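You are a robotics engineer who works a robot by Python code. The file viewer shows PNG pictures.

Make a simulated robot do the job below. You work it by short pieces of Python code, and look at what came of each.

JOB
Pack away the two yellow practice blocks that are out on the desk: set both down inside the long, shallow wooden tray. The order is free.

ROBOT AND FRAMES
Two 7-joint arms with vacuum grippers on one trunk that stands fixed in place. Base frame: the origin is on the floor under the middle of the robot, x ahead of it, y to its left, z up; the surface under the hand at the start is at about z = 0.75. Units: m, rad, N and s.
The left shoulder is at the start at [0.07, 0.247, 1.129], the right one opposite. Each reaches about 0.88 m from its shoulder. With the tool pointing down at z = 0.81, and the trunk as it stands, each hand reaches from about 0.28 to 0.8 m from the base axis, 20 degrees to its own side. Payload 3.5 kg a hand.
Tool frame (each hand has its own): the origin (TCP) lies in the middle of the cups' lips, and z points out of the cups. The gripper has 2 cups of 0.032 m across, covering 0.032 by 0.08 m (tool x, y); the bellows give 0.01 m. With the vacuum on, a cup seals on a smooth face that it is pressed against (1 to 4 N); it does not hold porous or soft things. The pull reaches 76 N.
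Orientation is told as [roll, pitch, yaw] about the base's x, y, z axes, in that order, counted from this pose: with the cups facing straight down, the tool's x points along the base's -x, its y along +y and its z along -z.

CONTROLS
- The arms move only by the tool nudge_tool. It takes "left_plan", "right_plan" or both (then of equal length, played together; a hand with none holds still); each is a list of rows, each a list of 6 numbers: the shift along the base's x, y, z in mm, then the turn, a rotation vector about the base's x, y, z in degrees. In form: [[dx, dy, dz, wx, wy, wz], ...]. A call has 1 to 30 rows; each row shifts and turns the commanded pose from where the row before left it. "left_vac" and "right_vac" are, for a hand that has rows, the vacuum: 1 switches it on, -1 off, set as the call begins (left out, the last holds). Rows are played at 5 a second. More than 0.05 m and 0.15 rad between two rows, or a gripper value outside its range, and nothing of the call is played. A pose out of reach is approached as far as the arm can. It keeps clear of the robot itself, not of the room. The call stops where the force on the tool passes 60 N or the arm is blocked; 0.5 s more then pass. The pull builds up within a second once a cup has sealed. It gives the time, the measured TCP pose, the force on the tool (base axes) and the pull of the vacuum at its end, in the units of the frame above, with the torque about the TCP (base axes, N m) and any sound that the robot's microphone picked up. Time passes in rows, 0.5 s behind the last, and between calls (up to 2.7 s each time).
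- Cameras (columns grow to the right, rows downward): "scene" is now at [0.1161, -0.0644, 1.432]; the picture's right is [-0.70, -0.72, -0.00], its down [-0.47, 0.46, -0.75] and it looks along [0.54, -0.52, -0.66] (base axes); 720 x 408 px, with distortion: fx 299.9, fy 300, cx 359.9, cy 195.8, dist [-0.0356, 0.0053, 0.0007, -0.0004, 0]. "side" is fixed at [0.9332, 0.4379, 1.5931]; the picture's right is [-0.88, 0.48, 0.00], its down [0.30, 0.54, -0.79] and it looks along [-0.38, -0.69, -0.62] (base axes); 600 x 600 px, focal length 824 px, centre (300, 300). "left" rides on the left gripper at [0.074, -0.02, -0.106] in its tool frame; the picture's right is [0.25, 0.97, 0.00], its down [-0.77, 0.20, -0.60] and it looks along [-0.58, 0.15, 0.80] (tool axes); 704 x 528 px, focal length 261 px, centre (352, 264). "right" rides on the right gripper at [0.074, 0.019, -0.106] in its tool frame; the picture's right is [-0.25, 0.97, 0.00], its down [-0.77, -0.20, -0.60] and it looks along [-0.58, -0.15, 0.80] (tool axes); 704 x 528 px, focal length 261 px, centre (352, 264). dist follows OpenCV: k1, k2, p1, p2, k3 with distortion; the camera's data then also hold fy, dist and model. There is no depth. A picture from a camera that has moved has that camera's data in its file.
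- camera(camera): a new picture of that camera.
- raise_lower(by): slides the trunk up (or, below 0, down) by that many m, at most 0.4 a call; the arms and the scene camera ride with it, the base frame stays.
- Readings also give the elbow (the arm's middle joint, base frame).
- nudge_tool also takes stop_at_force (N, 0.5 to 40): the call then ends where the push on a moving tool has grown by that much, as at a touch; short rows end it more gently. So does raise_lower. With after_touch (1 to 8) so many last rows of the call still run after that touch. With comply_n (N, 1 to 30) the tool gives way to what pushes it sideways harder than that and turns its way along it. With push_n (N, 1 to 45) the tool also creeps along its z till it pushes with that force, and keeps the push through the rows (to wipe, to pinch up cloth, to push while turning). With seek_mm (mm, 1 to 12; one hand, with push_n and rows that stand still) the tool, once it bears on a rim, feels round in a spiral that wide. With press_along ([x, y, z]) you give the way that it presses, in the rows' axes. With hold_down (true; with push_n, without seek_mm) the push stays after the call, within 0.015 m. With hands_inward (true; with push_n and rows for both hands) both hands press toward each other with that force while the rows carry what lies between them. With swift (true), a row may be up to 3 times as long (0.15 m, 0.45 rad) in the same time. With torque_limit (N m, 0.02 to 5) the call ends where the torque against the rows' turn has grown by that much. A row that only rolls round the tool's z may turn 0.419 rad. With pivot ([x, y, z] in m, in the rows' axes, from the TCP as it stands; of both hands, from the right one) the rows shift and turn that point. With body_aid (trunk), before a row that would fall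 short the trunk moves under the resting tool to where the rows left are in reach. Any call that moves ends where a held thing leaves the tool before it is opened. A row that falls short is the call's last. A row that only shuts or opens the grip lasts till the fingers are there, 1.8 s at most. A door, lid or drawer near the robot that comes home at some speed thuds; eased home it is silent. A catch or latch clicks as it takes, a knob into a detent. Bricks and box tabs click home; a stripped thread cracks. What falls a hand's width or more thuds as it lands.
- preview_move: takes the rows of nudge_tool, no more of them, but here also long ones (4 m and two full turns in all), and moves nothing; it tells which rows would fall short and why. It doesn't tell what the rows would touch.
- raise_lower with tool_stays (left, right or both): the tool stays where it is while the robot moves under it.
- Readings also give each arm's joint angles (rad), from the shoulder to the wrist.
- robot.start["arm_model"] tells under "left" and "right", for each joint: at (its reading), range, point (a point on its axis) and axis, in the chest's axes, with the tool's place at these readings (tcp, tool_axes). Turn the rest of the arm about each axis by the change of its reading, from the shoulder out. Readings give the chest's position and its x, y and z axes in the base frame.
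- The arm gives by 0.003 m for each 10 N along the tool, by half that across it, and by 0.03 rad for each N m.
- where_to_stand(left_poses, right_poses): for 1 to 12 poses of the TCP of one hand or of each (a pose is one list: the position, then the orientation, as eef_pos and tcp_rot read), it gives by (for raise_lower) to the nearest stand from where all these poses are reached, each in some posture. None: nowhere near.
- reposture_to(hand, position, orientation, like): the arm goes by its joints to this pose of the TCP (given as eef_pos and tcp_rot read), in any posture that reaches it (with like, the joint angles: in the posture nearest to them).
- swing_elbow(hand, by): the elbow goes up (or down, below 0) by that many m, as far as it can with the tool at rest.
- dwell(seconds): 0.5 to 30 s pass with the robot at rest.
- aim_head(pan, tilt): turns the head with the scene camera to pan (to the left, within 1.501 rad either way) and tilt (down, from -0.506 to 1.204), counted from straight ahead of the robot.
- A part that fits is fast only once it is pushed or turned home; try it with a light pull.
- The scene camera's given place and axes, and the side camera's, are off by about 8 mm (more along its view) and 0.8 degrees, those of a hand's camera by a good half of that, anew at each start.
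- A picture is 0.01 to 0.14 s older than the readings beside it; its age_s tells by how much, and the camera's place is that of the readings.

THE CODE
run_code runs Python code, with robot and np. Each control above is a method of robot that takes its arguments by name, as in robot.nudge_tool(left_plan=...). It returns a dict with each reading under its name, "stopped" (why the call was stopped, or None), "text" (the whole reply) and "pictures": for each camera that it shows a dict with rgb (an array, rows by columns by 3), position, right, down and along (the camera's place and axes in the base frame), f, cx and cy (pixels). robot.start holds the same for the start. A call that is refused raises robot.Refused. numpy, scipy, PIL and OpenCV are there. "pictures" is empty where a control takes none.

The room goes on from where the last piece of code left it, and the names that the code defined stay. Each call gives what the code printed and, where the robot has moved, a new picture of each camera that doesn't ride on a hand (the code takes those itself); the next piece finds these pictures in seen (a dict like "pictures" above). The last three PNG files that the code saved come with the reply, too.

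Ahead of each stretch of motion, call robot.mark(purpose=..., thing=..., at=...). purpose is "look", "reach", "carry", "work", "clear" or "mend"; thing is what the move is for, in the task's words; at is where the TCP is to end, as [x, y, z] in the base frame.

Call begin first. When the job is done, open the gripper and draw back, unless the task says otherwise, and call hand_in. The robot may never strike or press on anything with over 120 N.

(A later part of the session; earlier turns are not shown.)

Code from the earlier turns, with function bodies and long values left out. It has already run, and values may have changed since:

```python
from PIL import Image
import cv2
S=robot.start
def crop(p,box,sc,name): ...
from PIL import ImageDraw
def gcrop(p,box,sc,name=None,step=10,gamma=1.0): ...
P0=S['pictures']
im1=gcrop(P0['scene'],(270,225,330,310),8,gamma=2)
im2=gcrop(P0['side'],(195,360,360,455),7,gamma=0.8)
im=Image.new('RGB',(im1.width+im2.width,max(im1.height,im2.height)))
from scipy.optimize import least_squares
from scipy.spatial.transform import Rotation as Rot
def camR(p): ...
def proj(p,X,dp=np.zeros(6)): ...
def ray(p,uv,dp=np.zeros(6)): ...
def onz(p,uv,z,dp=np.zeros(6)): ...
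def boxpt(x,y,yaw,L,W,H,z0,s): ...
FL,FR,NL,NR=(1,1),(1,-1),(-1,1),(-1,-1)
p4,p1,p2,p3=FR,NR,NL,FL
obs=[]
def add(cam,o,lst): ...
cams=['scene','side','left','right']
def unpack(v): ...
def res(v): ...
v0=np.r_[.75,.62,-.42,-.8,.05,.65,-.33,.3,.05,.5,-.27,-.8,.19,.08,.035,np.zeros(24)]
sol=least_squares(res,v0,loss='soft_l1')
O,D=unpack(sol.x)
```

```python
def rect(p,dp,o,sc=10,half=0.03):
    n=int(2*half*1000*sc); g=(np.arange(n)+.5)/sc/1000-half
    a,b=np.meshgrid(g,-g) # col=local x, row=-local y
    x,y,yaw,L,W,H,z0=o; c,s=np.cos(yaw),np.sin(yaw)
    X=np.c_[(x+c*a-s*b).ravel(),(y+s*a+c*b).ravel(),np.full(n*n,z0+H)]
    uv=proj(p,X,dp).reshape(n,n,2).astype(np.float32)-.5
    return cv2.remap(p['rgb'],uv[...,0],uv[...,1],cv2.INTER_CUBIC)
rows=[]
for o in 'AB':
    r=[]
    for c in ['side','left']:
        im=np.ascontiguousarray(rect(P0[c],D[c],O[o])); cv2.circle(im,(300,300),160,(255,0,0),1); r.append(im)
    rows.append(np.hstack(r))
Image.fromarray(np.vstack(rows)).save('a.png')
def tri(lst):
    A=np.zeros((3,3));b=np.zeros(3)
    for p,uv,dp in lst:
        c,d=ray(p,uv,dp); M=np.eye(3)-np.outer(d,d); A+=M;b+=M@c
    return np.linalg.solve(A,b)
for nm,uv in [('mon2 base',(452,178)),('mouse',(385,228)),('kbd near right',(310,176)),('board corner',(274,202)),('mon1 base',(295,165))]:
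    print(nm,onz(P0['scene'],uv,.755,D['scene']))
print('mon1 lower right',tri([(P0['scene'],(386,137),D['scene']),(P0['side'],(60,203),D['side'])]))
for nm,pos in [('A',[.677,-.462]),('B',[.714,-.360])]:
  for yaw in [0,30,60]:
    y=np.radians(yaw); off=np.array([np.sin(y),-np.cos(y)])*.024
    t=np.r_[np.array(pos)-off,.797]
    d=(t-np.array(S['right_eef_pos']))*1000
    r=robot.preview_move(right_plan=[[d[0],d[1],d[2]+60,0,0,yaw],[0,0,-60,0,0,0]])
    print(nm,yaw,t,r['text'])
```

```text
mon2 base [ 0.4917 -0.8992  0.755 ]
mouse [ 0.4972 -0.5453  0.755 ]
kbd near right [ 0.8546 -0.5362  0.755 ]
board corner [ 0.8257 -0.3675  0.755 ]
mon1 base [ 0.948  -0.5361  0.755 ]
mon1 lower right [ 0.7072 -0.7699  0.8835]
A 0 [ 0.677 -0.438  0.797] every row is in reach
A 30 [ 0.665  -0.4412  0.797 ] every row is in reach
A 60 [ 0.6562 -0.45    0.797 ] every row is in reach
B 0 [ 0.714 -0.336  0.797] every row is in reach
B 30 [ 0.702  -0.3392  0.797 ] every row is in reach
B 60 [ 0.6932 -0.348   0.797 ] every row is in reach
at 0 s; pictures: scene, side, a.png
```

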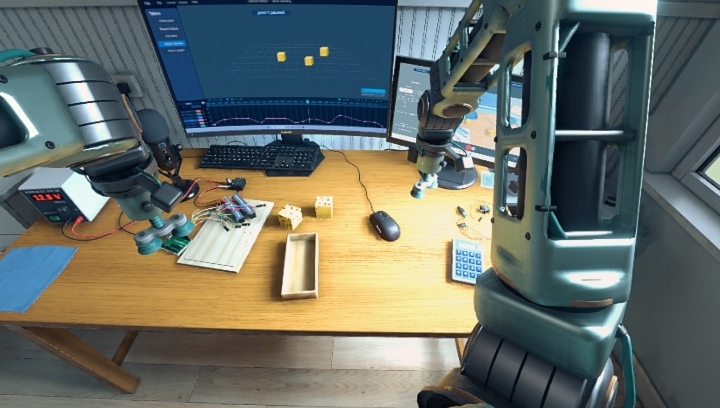

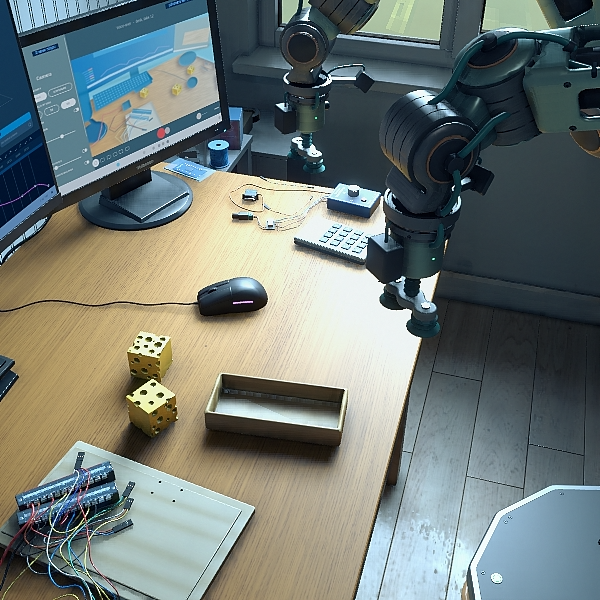

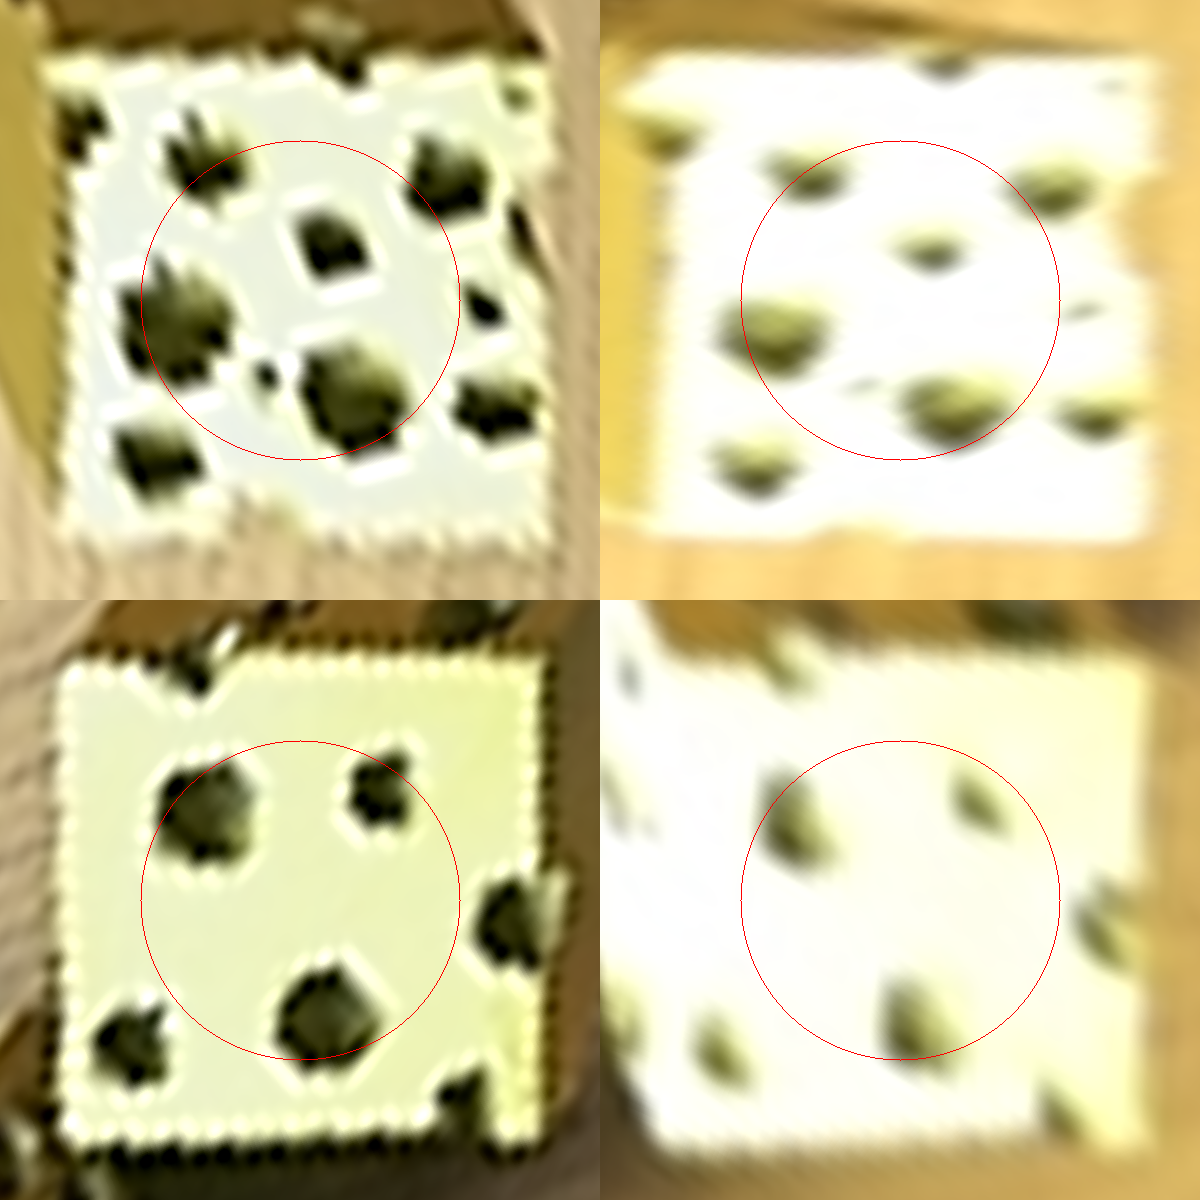

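```python
from scipy.interpolate import CubicSpline
last=S
def cupoff(yaw):  # from TCP to the working (-y) cup
    y=np.radians(yaw); return np.array([np.sin(y),-np.cos(y),0])*.024
def bez(ctrl,dyaw=0,vmax=40,nmin=3,yaw_span=(0,1)):
    ctrl=np.array(ctrl,float); t=np.linspace(0,1,400)[:,None]
    pts=[np.tile(c,(400,1)) for c in ctrl]
    while len(pts)>1: pts=[(1-t)*a+t*b for a,b in zip(pts[:-1],pts[1:])]
    pts=pts[0]; s=np.r_[0,np.cumsum(np.linalg.norm(np.diff(pts,axis=0),axis=1))]
    n=max(nmin,int(np.ceil(s[-1]*1000*1.5/vmax)),int(np.ceil(abs(dyaw)*1.5/7.5/(yaw_span[1]-yaw_span[0]))))
    u=np.linspace(0,1,n+1); e=u*u*(3-2*u)
    Pp=np.c_[[np.interp(e*s[-1],s,pts[:,i]) for i in range(3)]].T
    w=np.clip((u-yaw_span[0])/(yaw_span[1]-yaw_span[0]),0,1); Y=dyaw*w*w*(3-2*w)
    return [[*map(float,d*1000),0,0,float(y)] for d,y in zip(np.diff(Pp,axis=0),np.diff(Y))],Pp
def show(r):
    for k in ['stopped','clock','right_eef_pos','right_tcp_rot','right_wrist_force','right_wrist_torque','right_pull','right_joint angles','chest position']: print(k,r.get(k))
pA=np.array([*O['A'][:2],O['A'][6]+O['A'][5]])
tA=pA-cupoff(30)
p0=np.array(last['right_eef_pos']); h=tA+[0,0,.04]
rows,Pp=bez([p0,p0+(h-p0)*[.5,.5,.25],h+[0,0,.07],h],30)
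print(len(rows),robot.preview_move(right_plan=rows)['text'])
robot.mark(purpose='reach',thing='first yellow practice block',at=[float(x) for x in tA])
last=robot.nudge_tool(right_plan=rows); show(last)
pr=robot.camera(camera='right')['pictures']['right']
Image.fromarray(pr['rgb']).resize((1408,1056),Image.BICUBIC).save('a.png')
```

```text
14 every row is in reach
stopped None
clock 3.3
right_eef_pos [0.6646, -0.4411, 0.8401]
right_tcp_rot [0.006, -0.002, 0.523]
right_wrist_force [1.0, 0.3, 0.0]
right_wrist_torque [0.01, -0.01, 0.01]
right_pull 0.0
right_joint angles [1.916, 0.276, -0.188, 1.016, -0.145, -0.885, -0.731]
chest position [0.0008, 0.0005, 1.1293]
at 3 s; pictures: scene, side, a.png
```

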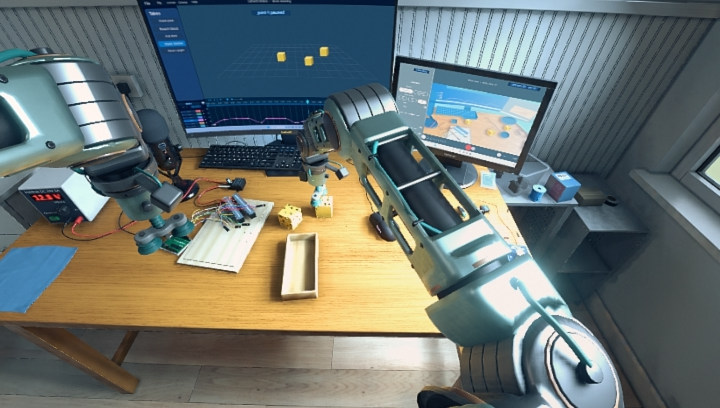

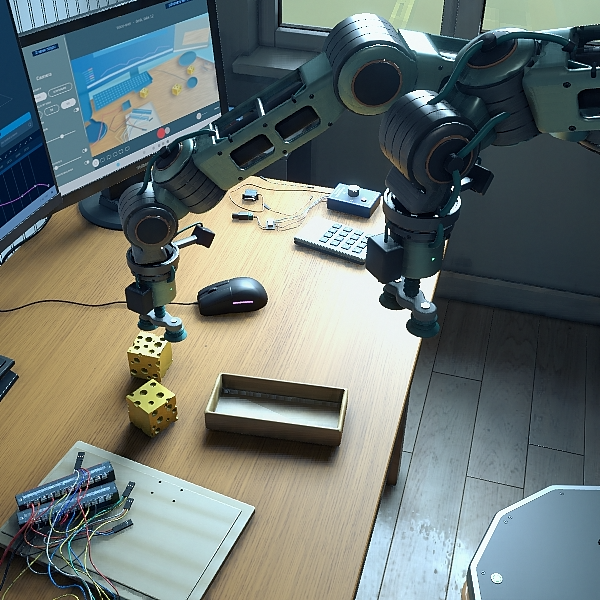

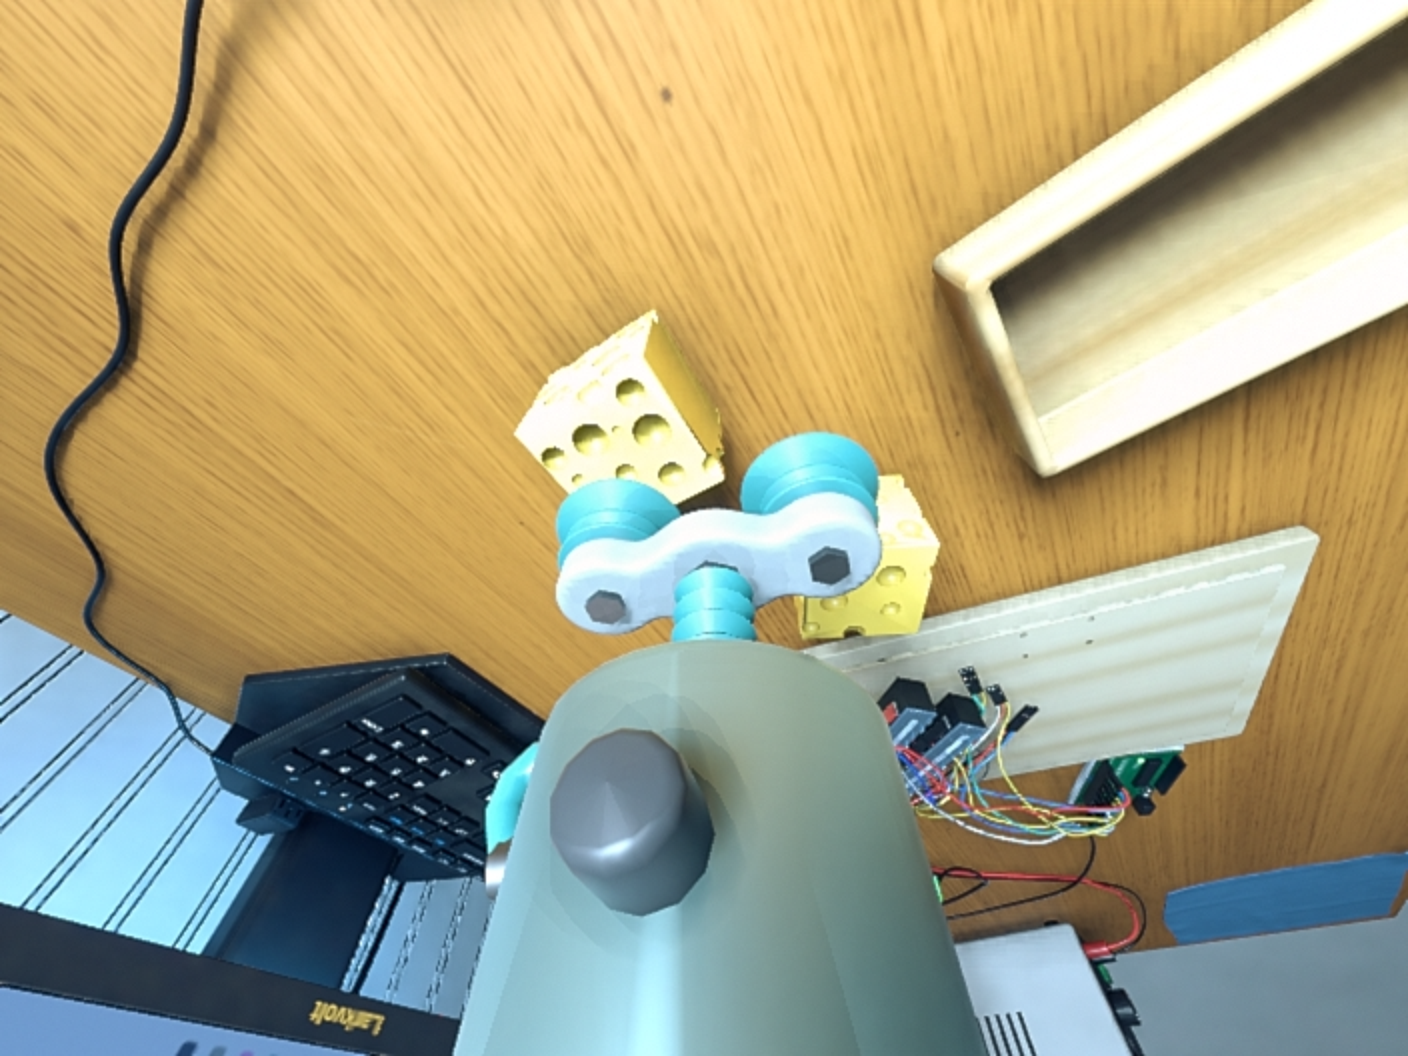

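```python
def toolR(r):
    return Rot.from_euler('xyz',r['right_tcp_rot']).as_matrix()@np.diag([-1,1,-1.])
def lips(r):
    R=toolR(r); a=np.linspace(0,2*np.pi,60)
    return [np.array(r['right_eef_pos'])+np.c_[.016*np.cos(a),s*.024+.016*np.sin(a),0*a]@R.T for s in(-1,1)]
def boxlines(o):
    L=[]
    for t in (0,1): L.append(np.array([boxpt(*o,(*s,t)) for s in (FL,FR,NR,NL,FL)]))
    for s in (FL,FR,NR,NL): L.append(np.array([boxpt(*o,(*s,t)) for t in (0,1)]))
    return L
def overlay(p,dp,lines,box,sc,name,gamma=1):
    im=gcrop(p,box,sc,gamma=gamma); d=ImageDraw.Draw(im)
    for l in lines:
        uv=(proj(p,l,dp)-box[:2])*sc; d.line([tuple(x) for x in uv],fill=(255,0,0))
    im.save(name)
L=sum([boxlines(O[k]) for k in O],[])+lips(last)
overlay(pr,D['right'],L,(240,110,550,330),5,'a.png',1.6)
overlay(seen['side'],D['side'],L,(110,290,230,450),7,'b.png')
pr1=pr; r1=last; seen1=seen
```

```text
at 3 s; pictures: a.png, b.png
```

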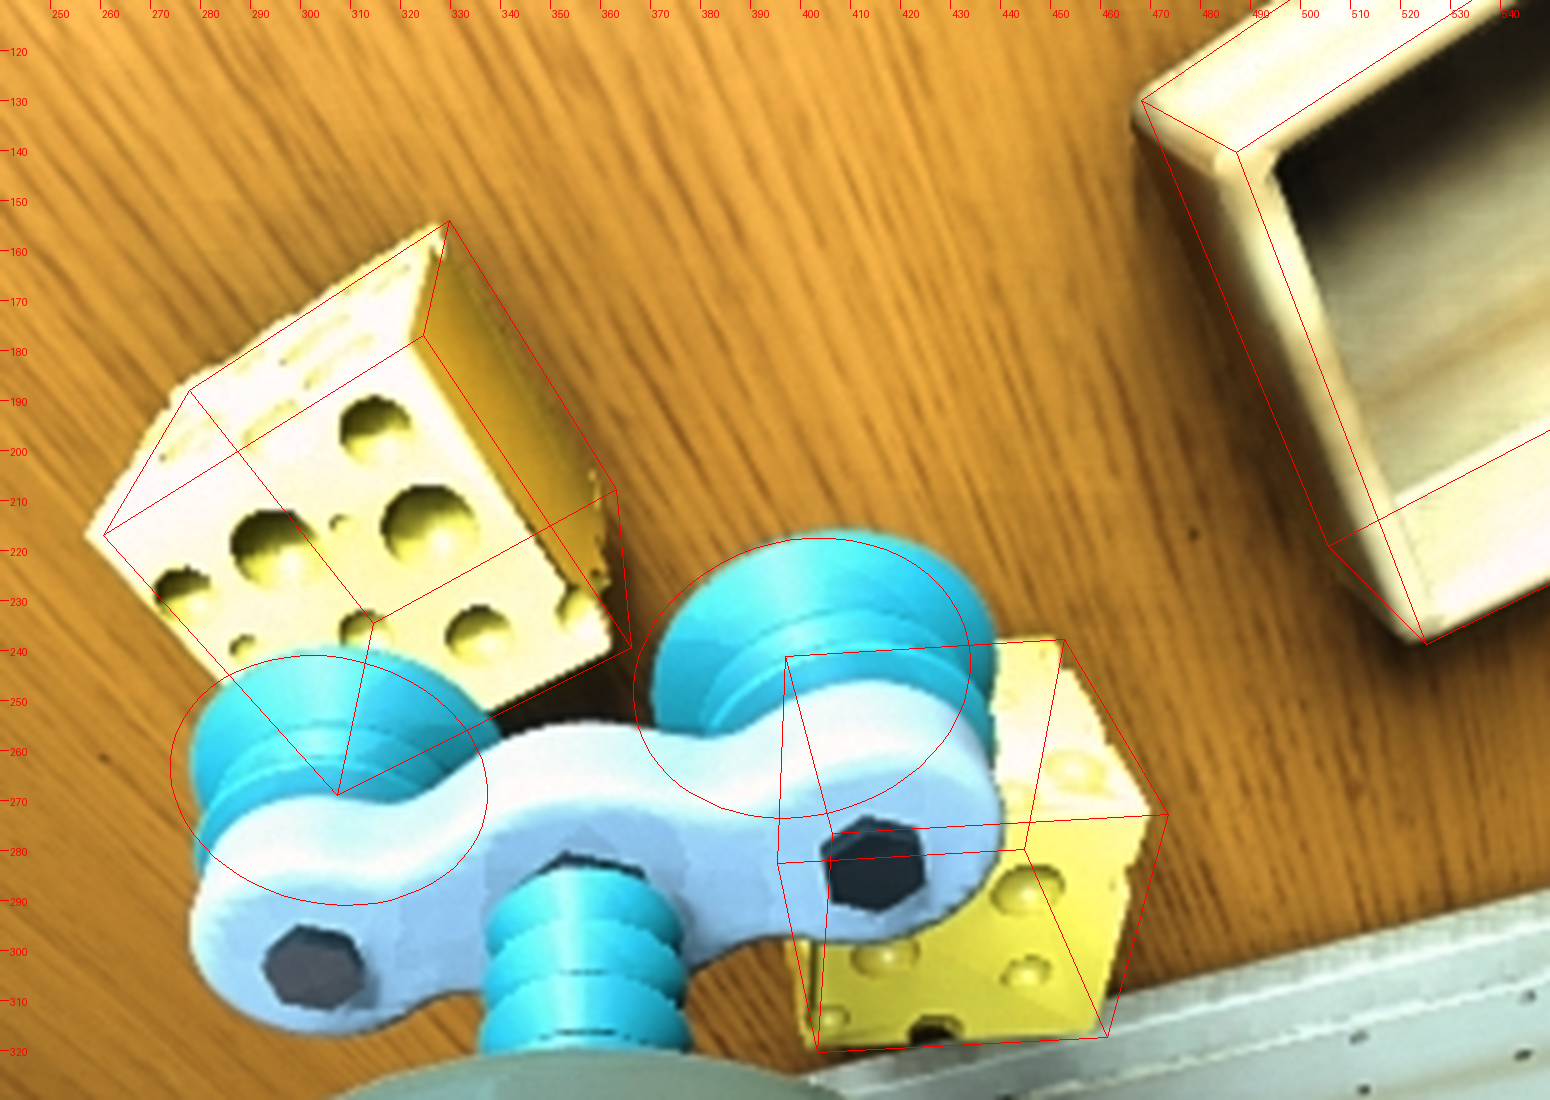

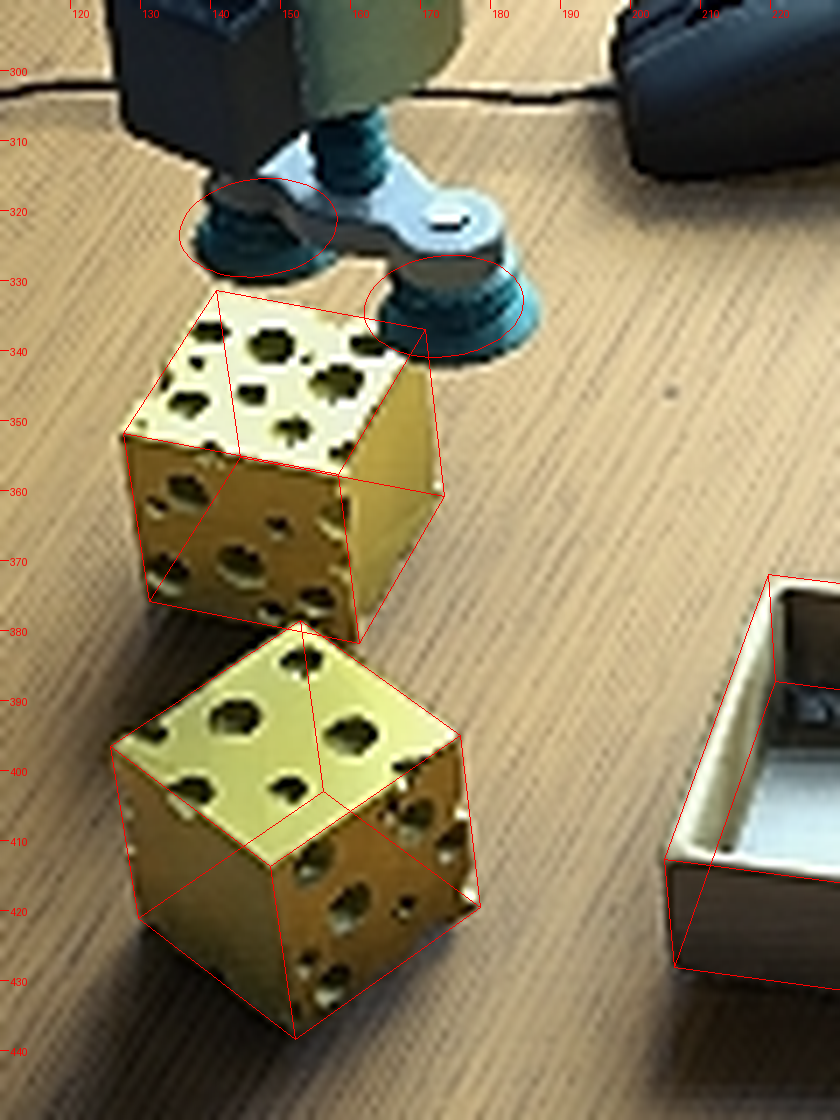

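```python
obs2=[]
def add2(p,cam,o,lst):
    for s,t,uv in lst: obs2.append((p,cam,o,(s[0],s[1],t),uv))
add2(pr1,'right','A',[(NR,0,(327.6,154.4)),(NR,1,(322.4,178.4)),(FR,1,(256.8,217)),(NL,1,(362.8,239.6)),(FR,0,(275.6,187.6))])
add2(pr1,'right','B',[(p2,0,(450.4,237.6)),(p2,1,(470.4,272.4)),(p3,1,(460,316.4)),(p4,1,(401.2,320.4))])
add2(pr1,'right','T',[(FR,0,(465.6,130)),(FR,1,(483,140.4)),(FL,1,(522.4,240))])
cc=[l[:-1].mean(0) for l in lips(r1)]
fix=[]
for c,o in zip(cc,[(3.8,-1.8),(4.4,-1.8)]): fix.append((pr1,'right',c,proj(pr1,c,D['right'])[0]+o))
for c in cc: fix.append((seen1['side'],'side',c,proj(seen1['side'],c,D['side'])[0]+(2.1,1.0)))
def res2(v):
    O_,D_=unpack(v); r=list(res(v))
    for p,cam,o,s,uv in obs2: r+=list((proj(p,boxpt(*O_[o],s),D_[cam])[0]-uv)/1.0)
    for p,cam,X,uv in fix: r+=list((proj(p,X,D_[cam])[0]-uv)/0.6)
    return np.array(r)
sol2=least_squares(res2,sol.x,loss='soft_l1'); O,D=unpack(sol2.x)
for k in O: print(k,np.array(O[k]),np.degrees(O[k][2]))
for c in D: print(c,D[c][:3],np.degrees(D[c][3:]))
print(np.sqrt(np.mean(res2(sol2.x)**2)), res2(sol2.x)[-32:])
print(np.sqrt(np.diag(np.linalg.inv(sol2.jac.T@sol2.jac)))[:15])
print(cc)
```

```text
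A [ 0.6795 -0.4653 -0.7737  0.048   0.048   0.048   0.7505] -44.3311280907396
B [ 0.7164 -0.3631  0.3364  0.0481  0.0481  0.0481  0.7505] 19.27598541524242
T [ 0.5593 -0.2881 -0.6761  0.1877  0.0831  0.0304  0.7505] -38.73726287248539
scene [0.0004 0.0015 0.0082] [-0.3009  0.2665 -0.2379]
side [-0.0004 -0.0016 -0.0073] [ 0.2421  0.4992 -0.2063]
left [-0.0014 -0.0002 -0.0021] [-0.0427 -0.1453  0.0953]
right [-0.0012  0.0017  0.0019] [-0.1863 -0.3058  0.0285]
0.5845872856565172 [-0.0273 -0.0351 -0.939  -0.8306  0.9295  0.0573  0.3349  0.2374 -0.0542  0.4361  0.2633 -0.0646  0.4246  0.1034 -0.643   0.6785  0.1941 -0.2848
 -0.3095  0.0665  0.4789  0.0478  0.1419 -1.3105  0.266   0.2313 -0.5014 -0.1374  0.272  -0.1305  0.254  -0.2543]
[0.0008 0.0005 0.0004 0.0077 0.0003 0.0005 0.0005 0.0082 0.0003 0.0006 0.0007 0.0038 0.0007 0.0006 0.0006]
[array([ 0.6766, -0.4619,  0.84  ]), array([ 0.6526, -0.4203,  0.8402])]
at 3 s; pictures: none, as the robot has not moved
```

```python
pA=np.array([*O['A'][:2],O['A'][6]+O['A'][5]]); tA=pA-cupoff(30)
d=(tA-np.array(last['right_eef_pos']))*1000; print(d)
rows=[[d[0]*.5,d[1]*.5,-12,0,0,0],[d[0]*.5,d[1]*.5,-14,0,0,0],[0,0,d[2]+26+4,0,0,0]]+[[0,0,-2.5,0,0,0]]*4
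rows=[[float(x) for x in r] for r in rows]
robot.mark(purpose='reach',thing='first yellow practice block',at=[float(x) for x in tA])
last=robot.nudge_tool(right_plan=rows,right_vac=1,stop_at_force=4); print(last['text'])
pr=robot.camera(camera='right')['pictures']['right']
gcrop(pr,(200,130,520,370),4,'a.png',gamma=1.5)
```

```text
[  2.8843  -3.4388 -41.6836]
clock: 6.0
left_eef_pos: [0.5256, -0.065, 1.0851]
left_tcp_rot: [0.0, 0.001, -0.001]
left_wrist_force: [0.1, 1.0, -0.2]
left_wrist_torque: [0.02, -0.02, 0.01]
left_pull: 0.1
left_joint angles: [2.464, -0.251, 0.808, 1.326, 0.709, -1.058, 0.147]
left_elbow: [0.301, 0.1361, 1.3797]
right_eef_pos: [0.6683, -0.4446, 0.7987]
right_tcp_rot: [-0.041, -0.001, 0.521]
right_wrist_force: [0.2, -0.4, 1.6]
right_wrist_torque: [-0.78, -0.49, 0.01]
right_pull: 37.8
right_joint angles: [1.822, 0.264, -0.187, 0.965, -0.133, -0.815, -0.723]
right_elbow: [0.4112, -0.3425, 1.1849]
right joints allow a turn about the tool's z of: [4.887, -3.316]
trunk travel left (down, up): [-0.625, 0.215]
chest position: [0.0004, 0.0006, 1.1292]
chest axes: [[1.0, 0.0, 0.0003], [0.0, 1.0, 0.0], [-0.0003, 0.0, 1.0]]
head pan, tilt: [-0.771, 0.723]
stopped in row 7 (right hand): the force on the tool changed by as much as was asked; the commanded pose now lies on the row's line, as far along as the tool got
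at 6 s; pictures: scene, side, a.png
```

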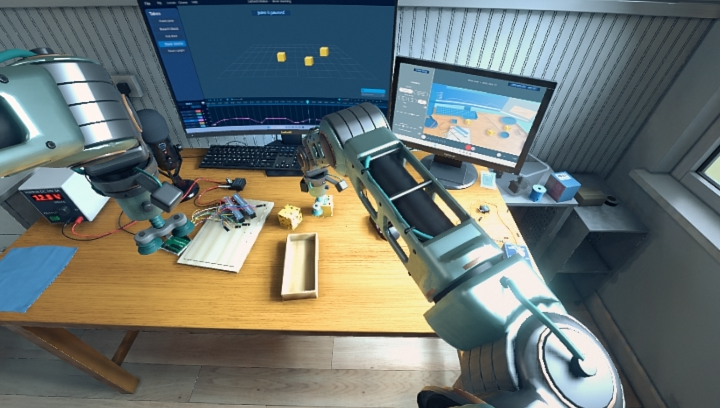

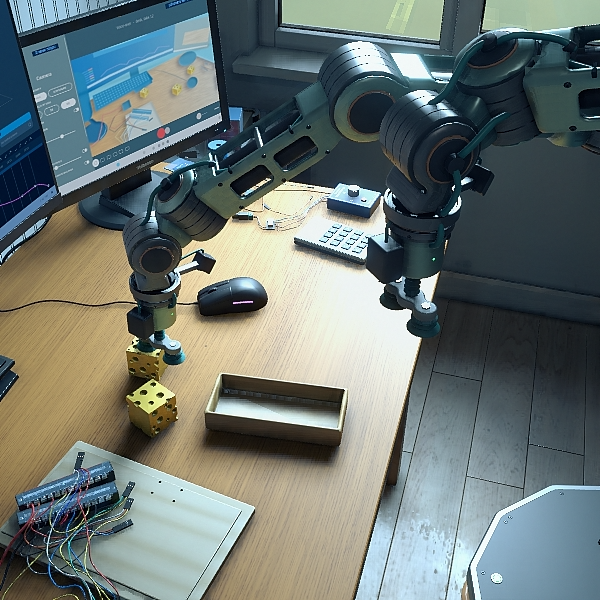

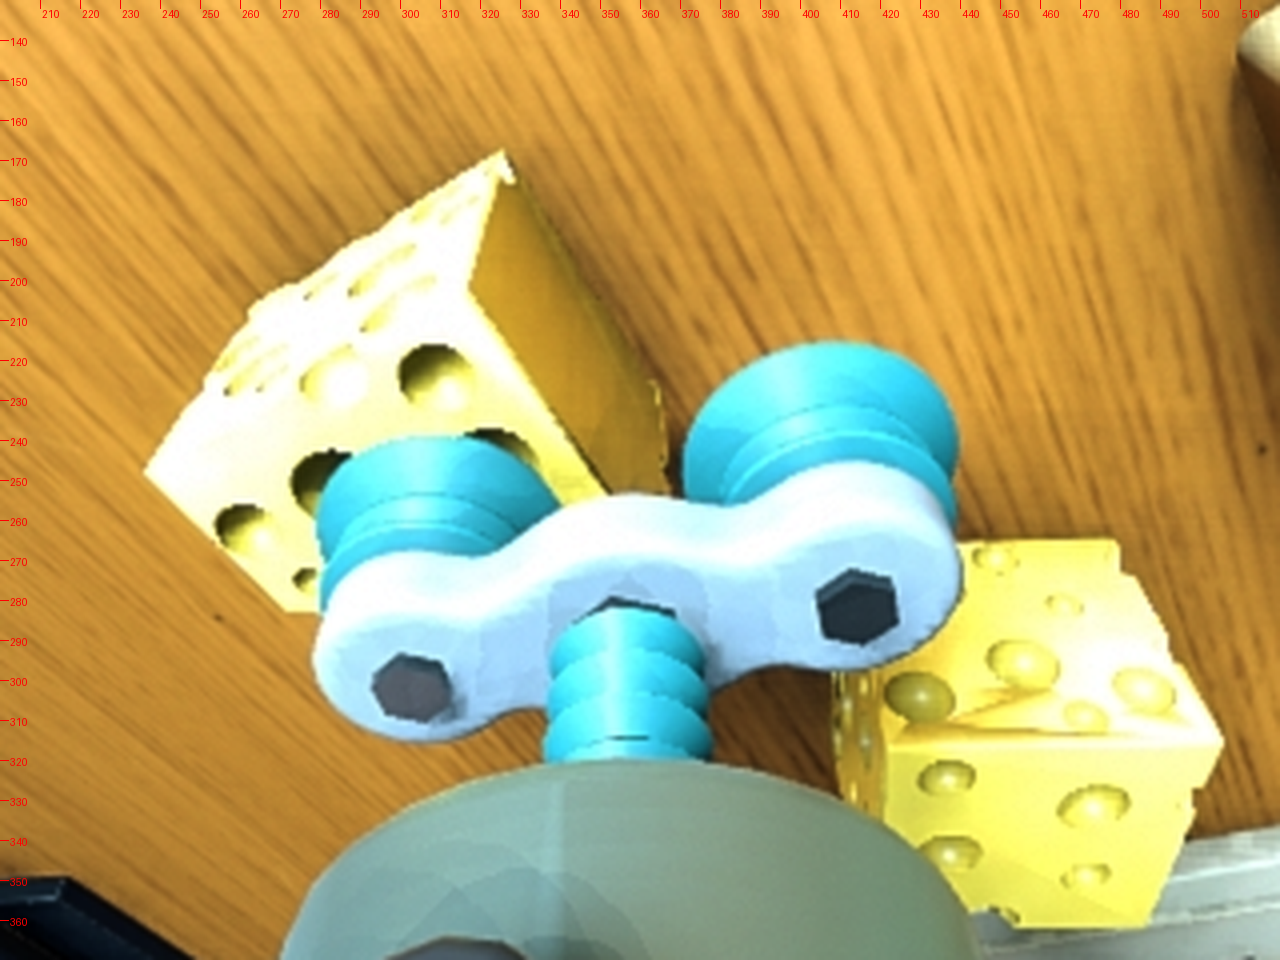

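```python
T=O['T']; ax=np.array([np.cos(T[2]),np.sin(T[2]),0]); Tc=np.array([T[0],T[1],T[6]])
slotA=Tc+ax*.040+[0,0,.004+.048]; slotB=Tc-ax*.040+[0,0,.004+.048]
tpA=slotA-cupoff(35.6)
robot.mark(purpose='carry',thing='first yellow practice block',at=[float(x) for x in tpA])
rows=[[0,0,4,0,0,0],[0,0,10,0,0,0],[-1,2,16,0,0,0],[-3,5,14,0,0,0],[-3,5,6,0,0,0]]
last=robot.nudge_tool(right_plan=rows); show(last)
pr=robot.camera(camera='right')['pictures']['right']
gcrop(pr,(200,130,520,370),4,'a.png',gamma=1.5)
gcrop(robot.camera(camera='side')['pictures']['side'],(110,270,230,450),6,'b.png')
```

```text
stopped None
clock 7.4
right_eef_pos [0.6623, -0.4334, 0.8487]
right_tcp_rot [-0.007, -0.001, 0.522]
right_wrist_force [0.1, 0.8, 0.0]
right_wrist_torque [-0.75, -0.41, 0.0]
right_pull 38.0
right_joint angles [1.951, 0.251, -0.202, 1.066, -0.14, -0.866, -0.721]
chest position [0.0007, 0.0008, 1.1293]
at 7 s; pictures: scene, side, a.png, b.png
```

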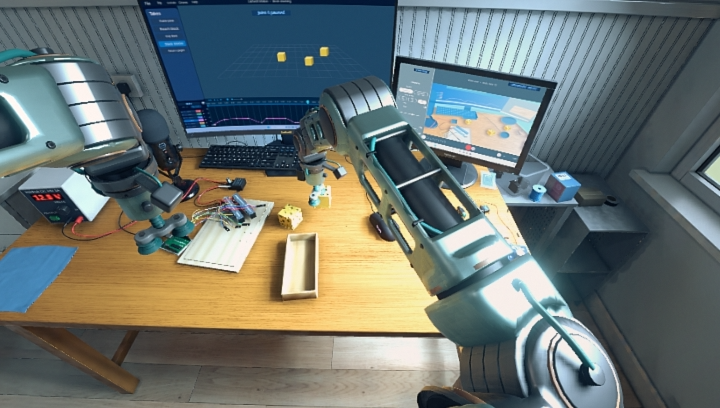

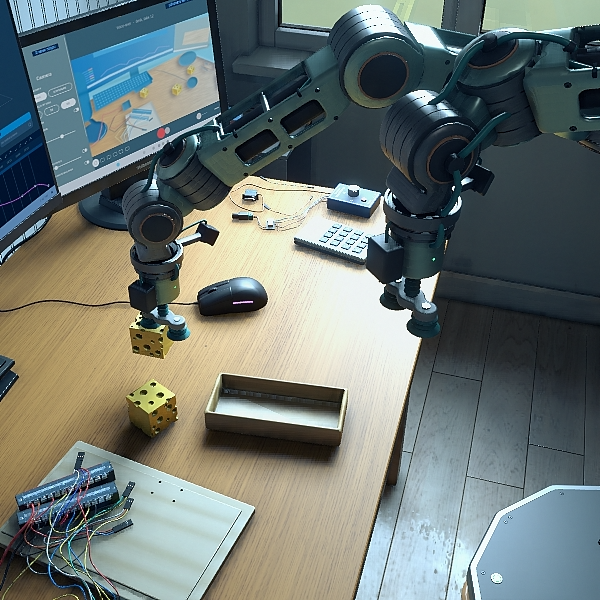

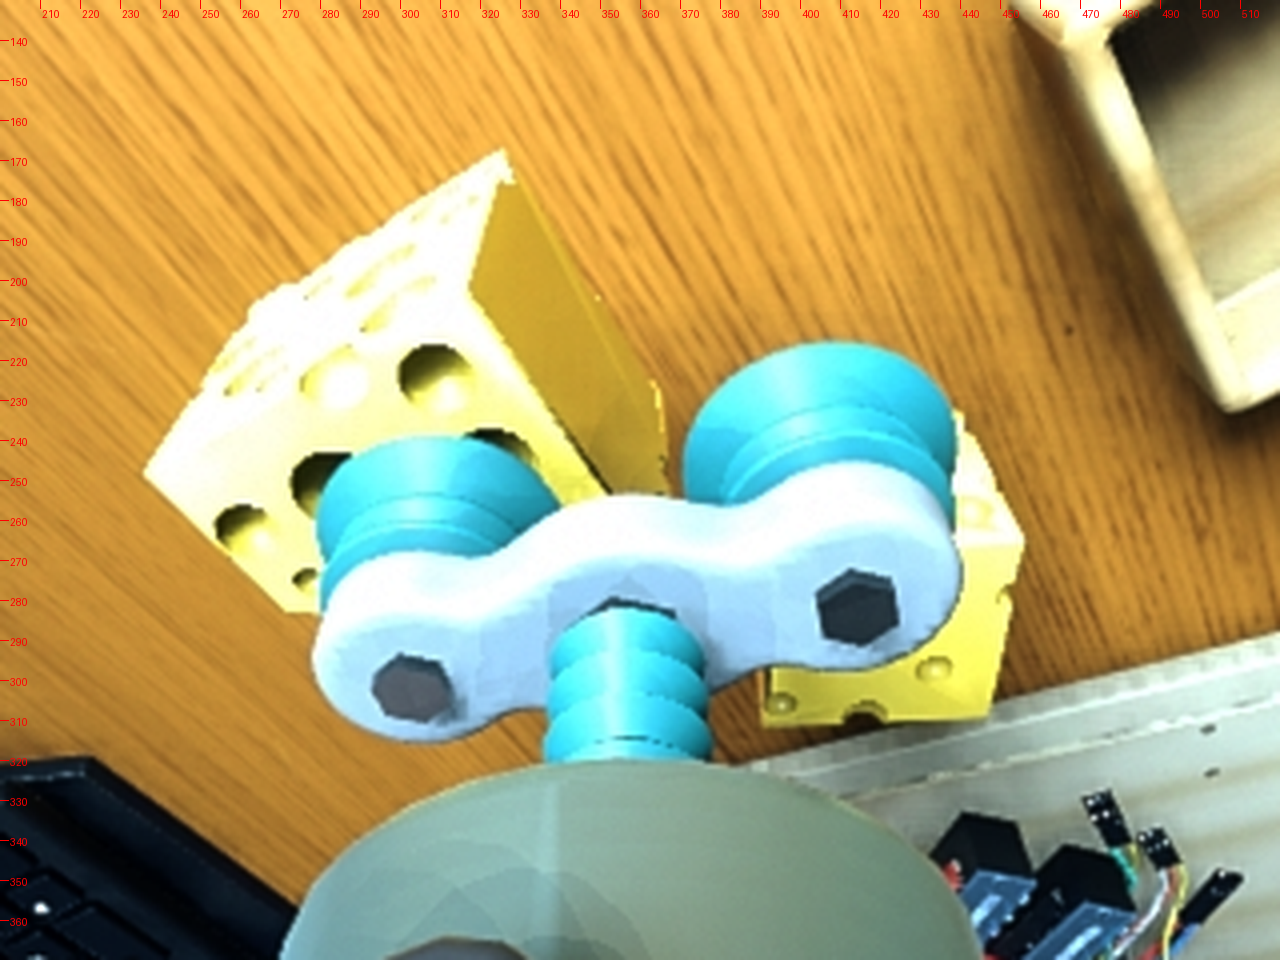

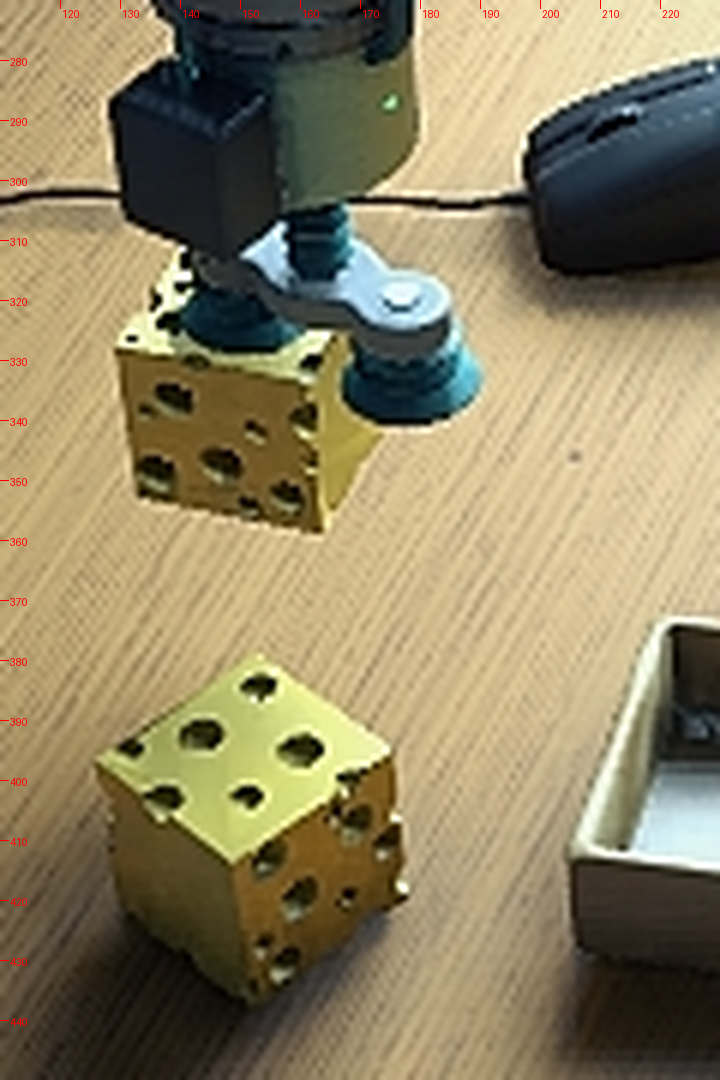

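```python
ps=robot.camera(camera='side')['pictures']['side']
ob=[(pr,'right',(*NR,0),(200+503/4,130+149/4)),(pr,'right',(*NR,1),(200+468/4,130+290/4)),(pr,'right',(*FR,1),(200+143/4,130+472/4)),
    (ps,'side',(*FL,1),(110+115/6,270+350/6)),(ps,'side',(*FL,0),(110+137/6,270+497/6)),(ps,'side',(*NL,0),(110+325/6,270+535/6))]
def fitcube(ob,v0):
    f=lambda v: np.concatenate([proj(p,boxpt(v[0],v[1],v[2],.048,.048,.048,v[3],s),D[c])[0]-uv for p,c,s,uv in ob])
    s=least_squares(f,v0); return s.x,s.fun
v,rr=fitcube(ob,[.674,-.454,-.77,.80]); print(v,np.degrees(v[2]),rr)
relA=toolR(last).T@(np.array([v[0],v[1],v[3]+.048])-np.array(last['right_eef_pos'])); print(relA)
dyawA=np.degrees(T[2]-v[2]); print(dyawA)
```

```text
[ 0.6738 -0.456  -0.7841  0.8004] -44.923543885443344 [ 0.6832  0.0726 -0.4744 -0.149  -0.1181  0.1444  0.0866 -0.4707  0.3622  0.4196 -0.3303  0.3823]
[ 0.0012 -0.0253  0.0005]
6.18628101295796
at 7 s; pictures: none, as the robot has not moved
```

```python
def Rtool(yaw): return Rot.from_euler('z',yaw,degrees=True).as_matrix()@np.diag([-1,1,-1.])
yA=30+dyawA
tpA=slotA-Rtool(yA)@relA; print(tpA)
p0=np.array(last['right_eef_pos']); h=tpA+[0,0,.014]
rows,Pp=bez([p0,p0+(h-p0)*[.4,.4,0]+[0,0,.02],np.r_[h[:2],.875],np.r_[h[:2],.875],h],dyawA,vmax=30,yaw_span=(0,.7))
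print(Pp-tpA, robot.preview_move(right_plan=rows)['text'])
```

```text
[ 0.5765 -0.2919  0.803 ]
[[ 0.0858 -0.1415  0.0457]
 [ 0.0834 -0.1375  0.0471]
 [ 0.0768 -0.1267  0.0504]
 [ 0.0669 -0.1103  0.0547]
 [ 0.0545 -0.0899  0.0591]
 [ 0.0406 -0.067   0.0629]
 [ 0.0262 -0.0432  0.0652]
 [ 0.0122 -0.0201  0.0638]
 [ 0.0021 -0.0035  0.051 ]
 [ 0.0001 -0.0002  0.0319]
 [ 0.     -0.      0.0188]
 [ 0.      0.      0.014 ]] every row is in reach
at 7 s; pictures: scene, side
```

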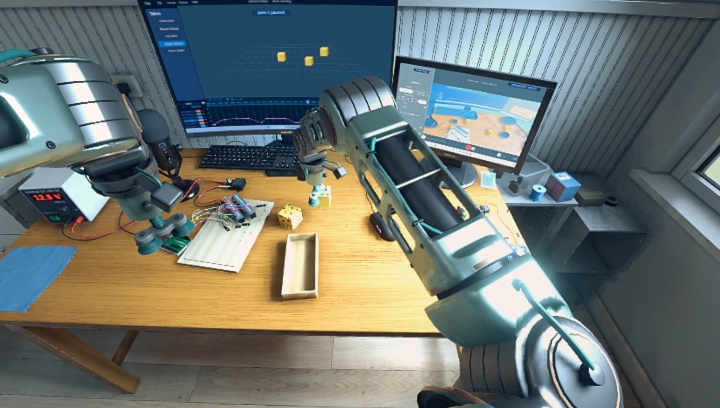

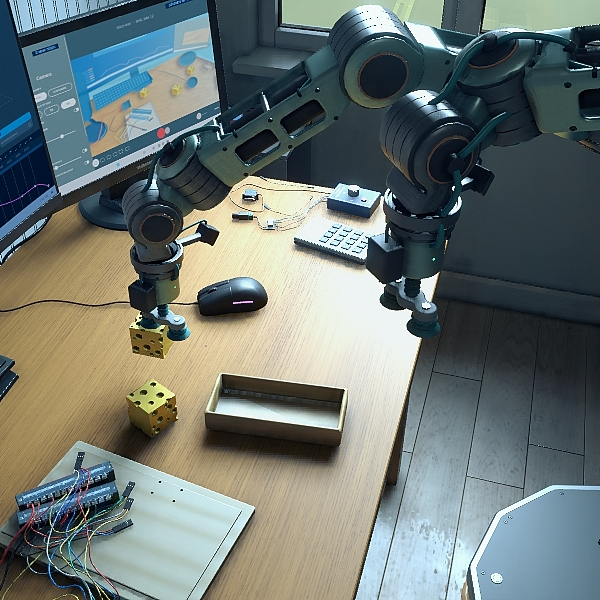

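```python
robot.mark(purpose='carry',thing='first yellow practice block',at=[float(x) for x in tpA])
last=robot.nudge_tool(right_plan=rows); show(last)
if last['stopped'] is None and last['right_pull']>30:
    last=robot.nudge_tool(right_plan=[[0,0,-5,0,0,0],[0,0,-4,0,0,0]]+[[0,0,-2,0,0,0]]*7,stop_at_force=3); show(last)
pr=robot.camera(camera='right')['pictures']['right']
Image.fromarray(pr['rgb']).resize((1408,1056),Image.BICUBIC).save('a.png')
gcrop(robot.camera(camera='side')['pictures']['side'],(190,310,360,460),6,'b.png')
```

```text
stopped None
clock 10.0
right_eef_pos [0.5743, -0.2889, 0.8162]
right_tcp_rot [0.005, -0.002, 0.633]
right_wrist_force [-0.8, -1.0, -0.7]
right_wrist_torque [-0.68, -0.52, 0.0]
right_pull 38.5
right_joint angles [2.11, 0.023, -0.122, 1.623, -0.113, -0.487, -0.661]
chest position [0.0008, 0.0006, 1.1293]
stopped stopped in row 5 (right hand): the force on the tool changed by as much as was asked; the commanded pose now lies on the row's line, as far along as the tool got
clock 11.5
right_eef_pos [0.5756, -0.2909, 0.8059]
right_tcp_rot [0.003, 0.0, 0.633]
right_wrist_force [0.3, -0.4, 0.0]
right_wrist_torque [-0.78, -0.54, -0.03]
right_pull 37.7
right_joint angles [2.08, 0.021, -0.122, 1.604, -0.11, -0.478, -0.661]
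chest position [0.0008, 0.0005, 1.1292]
at 12 s; pictures: scene, side, a.png, b.png
```

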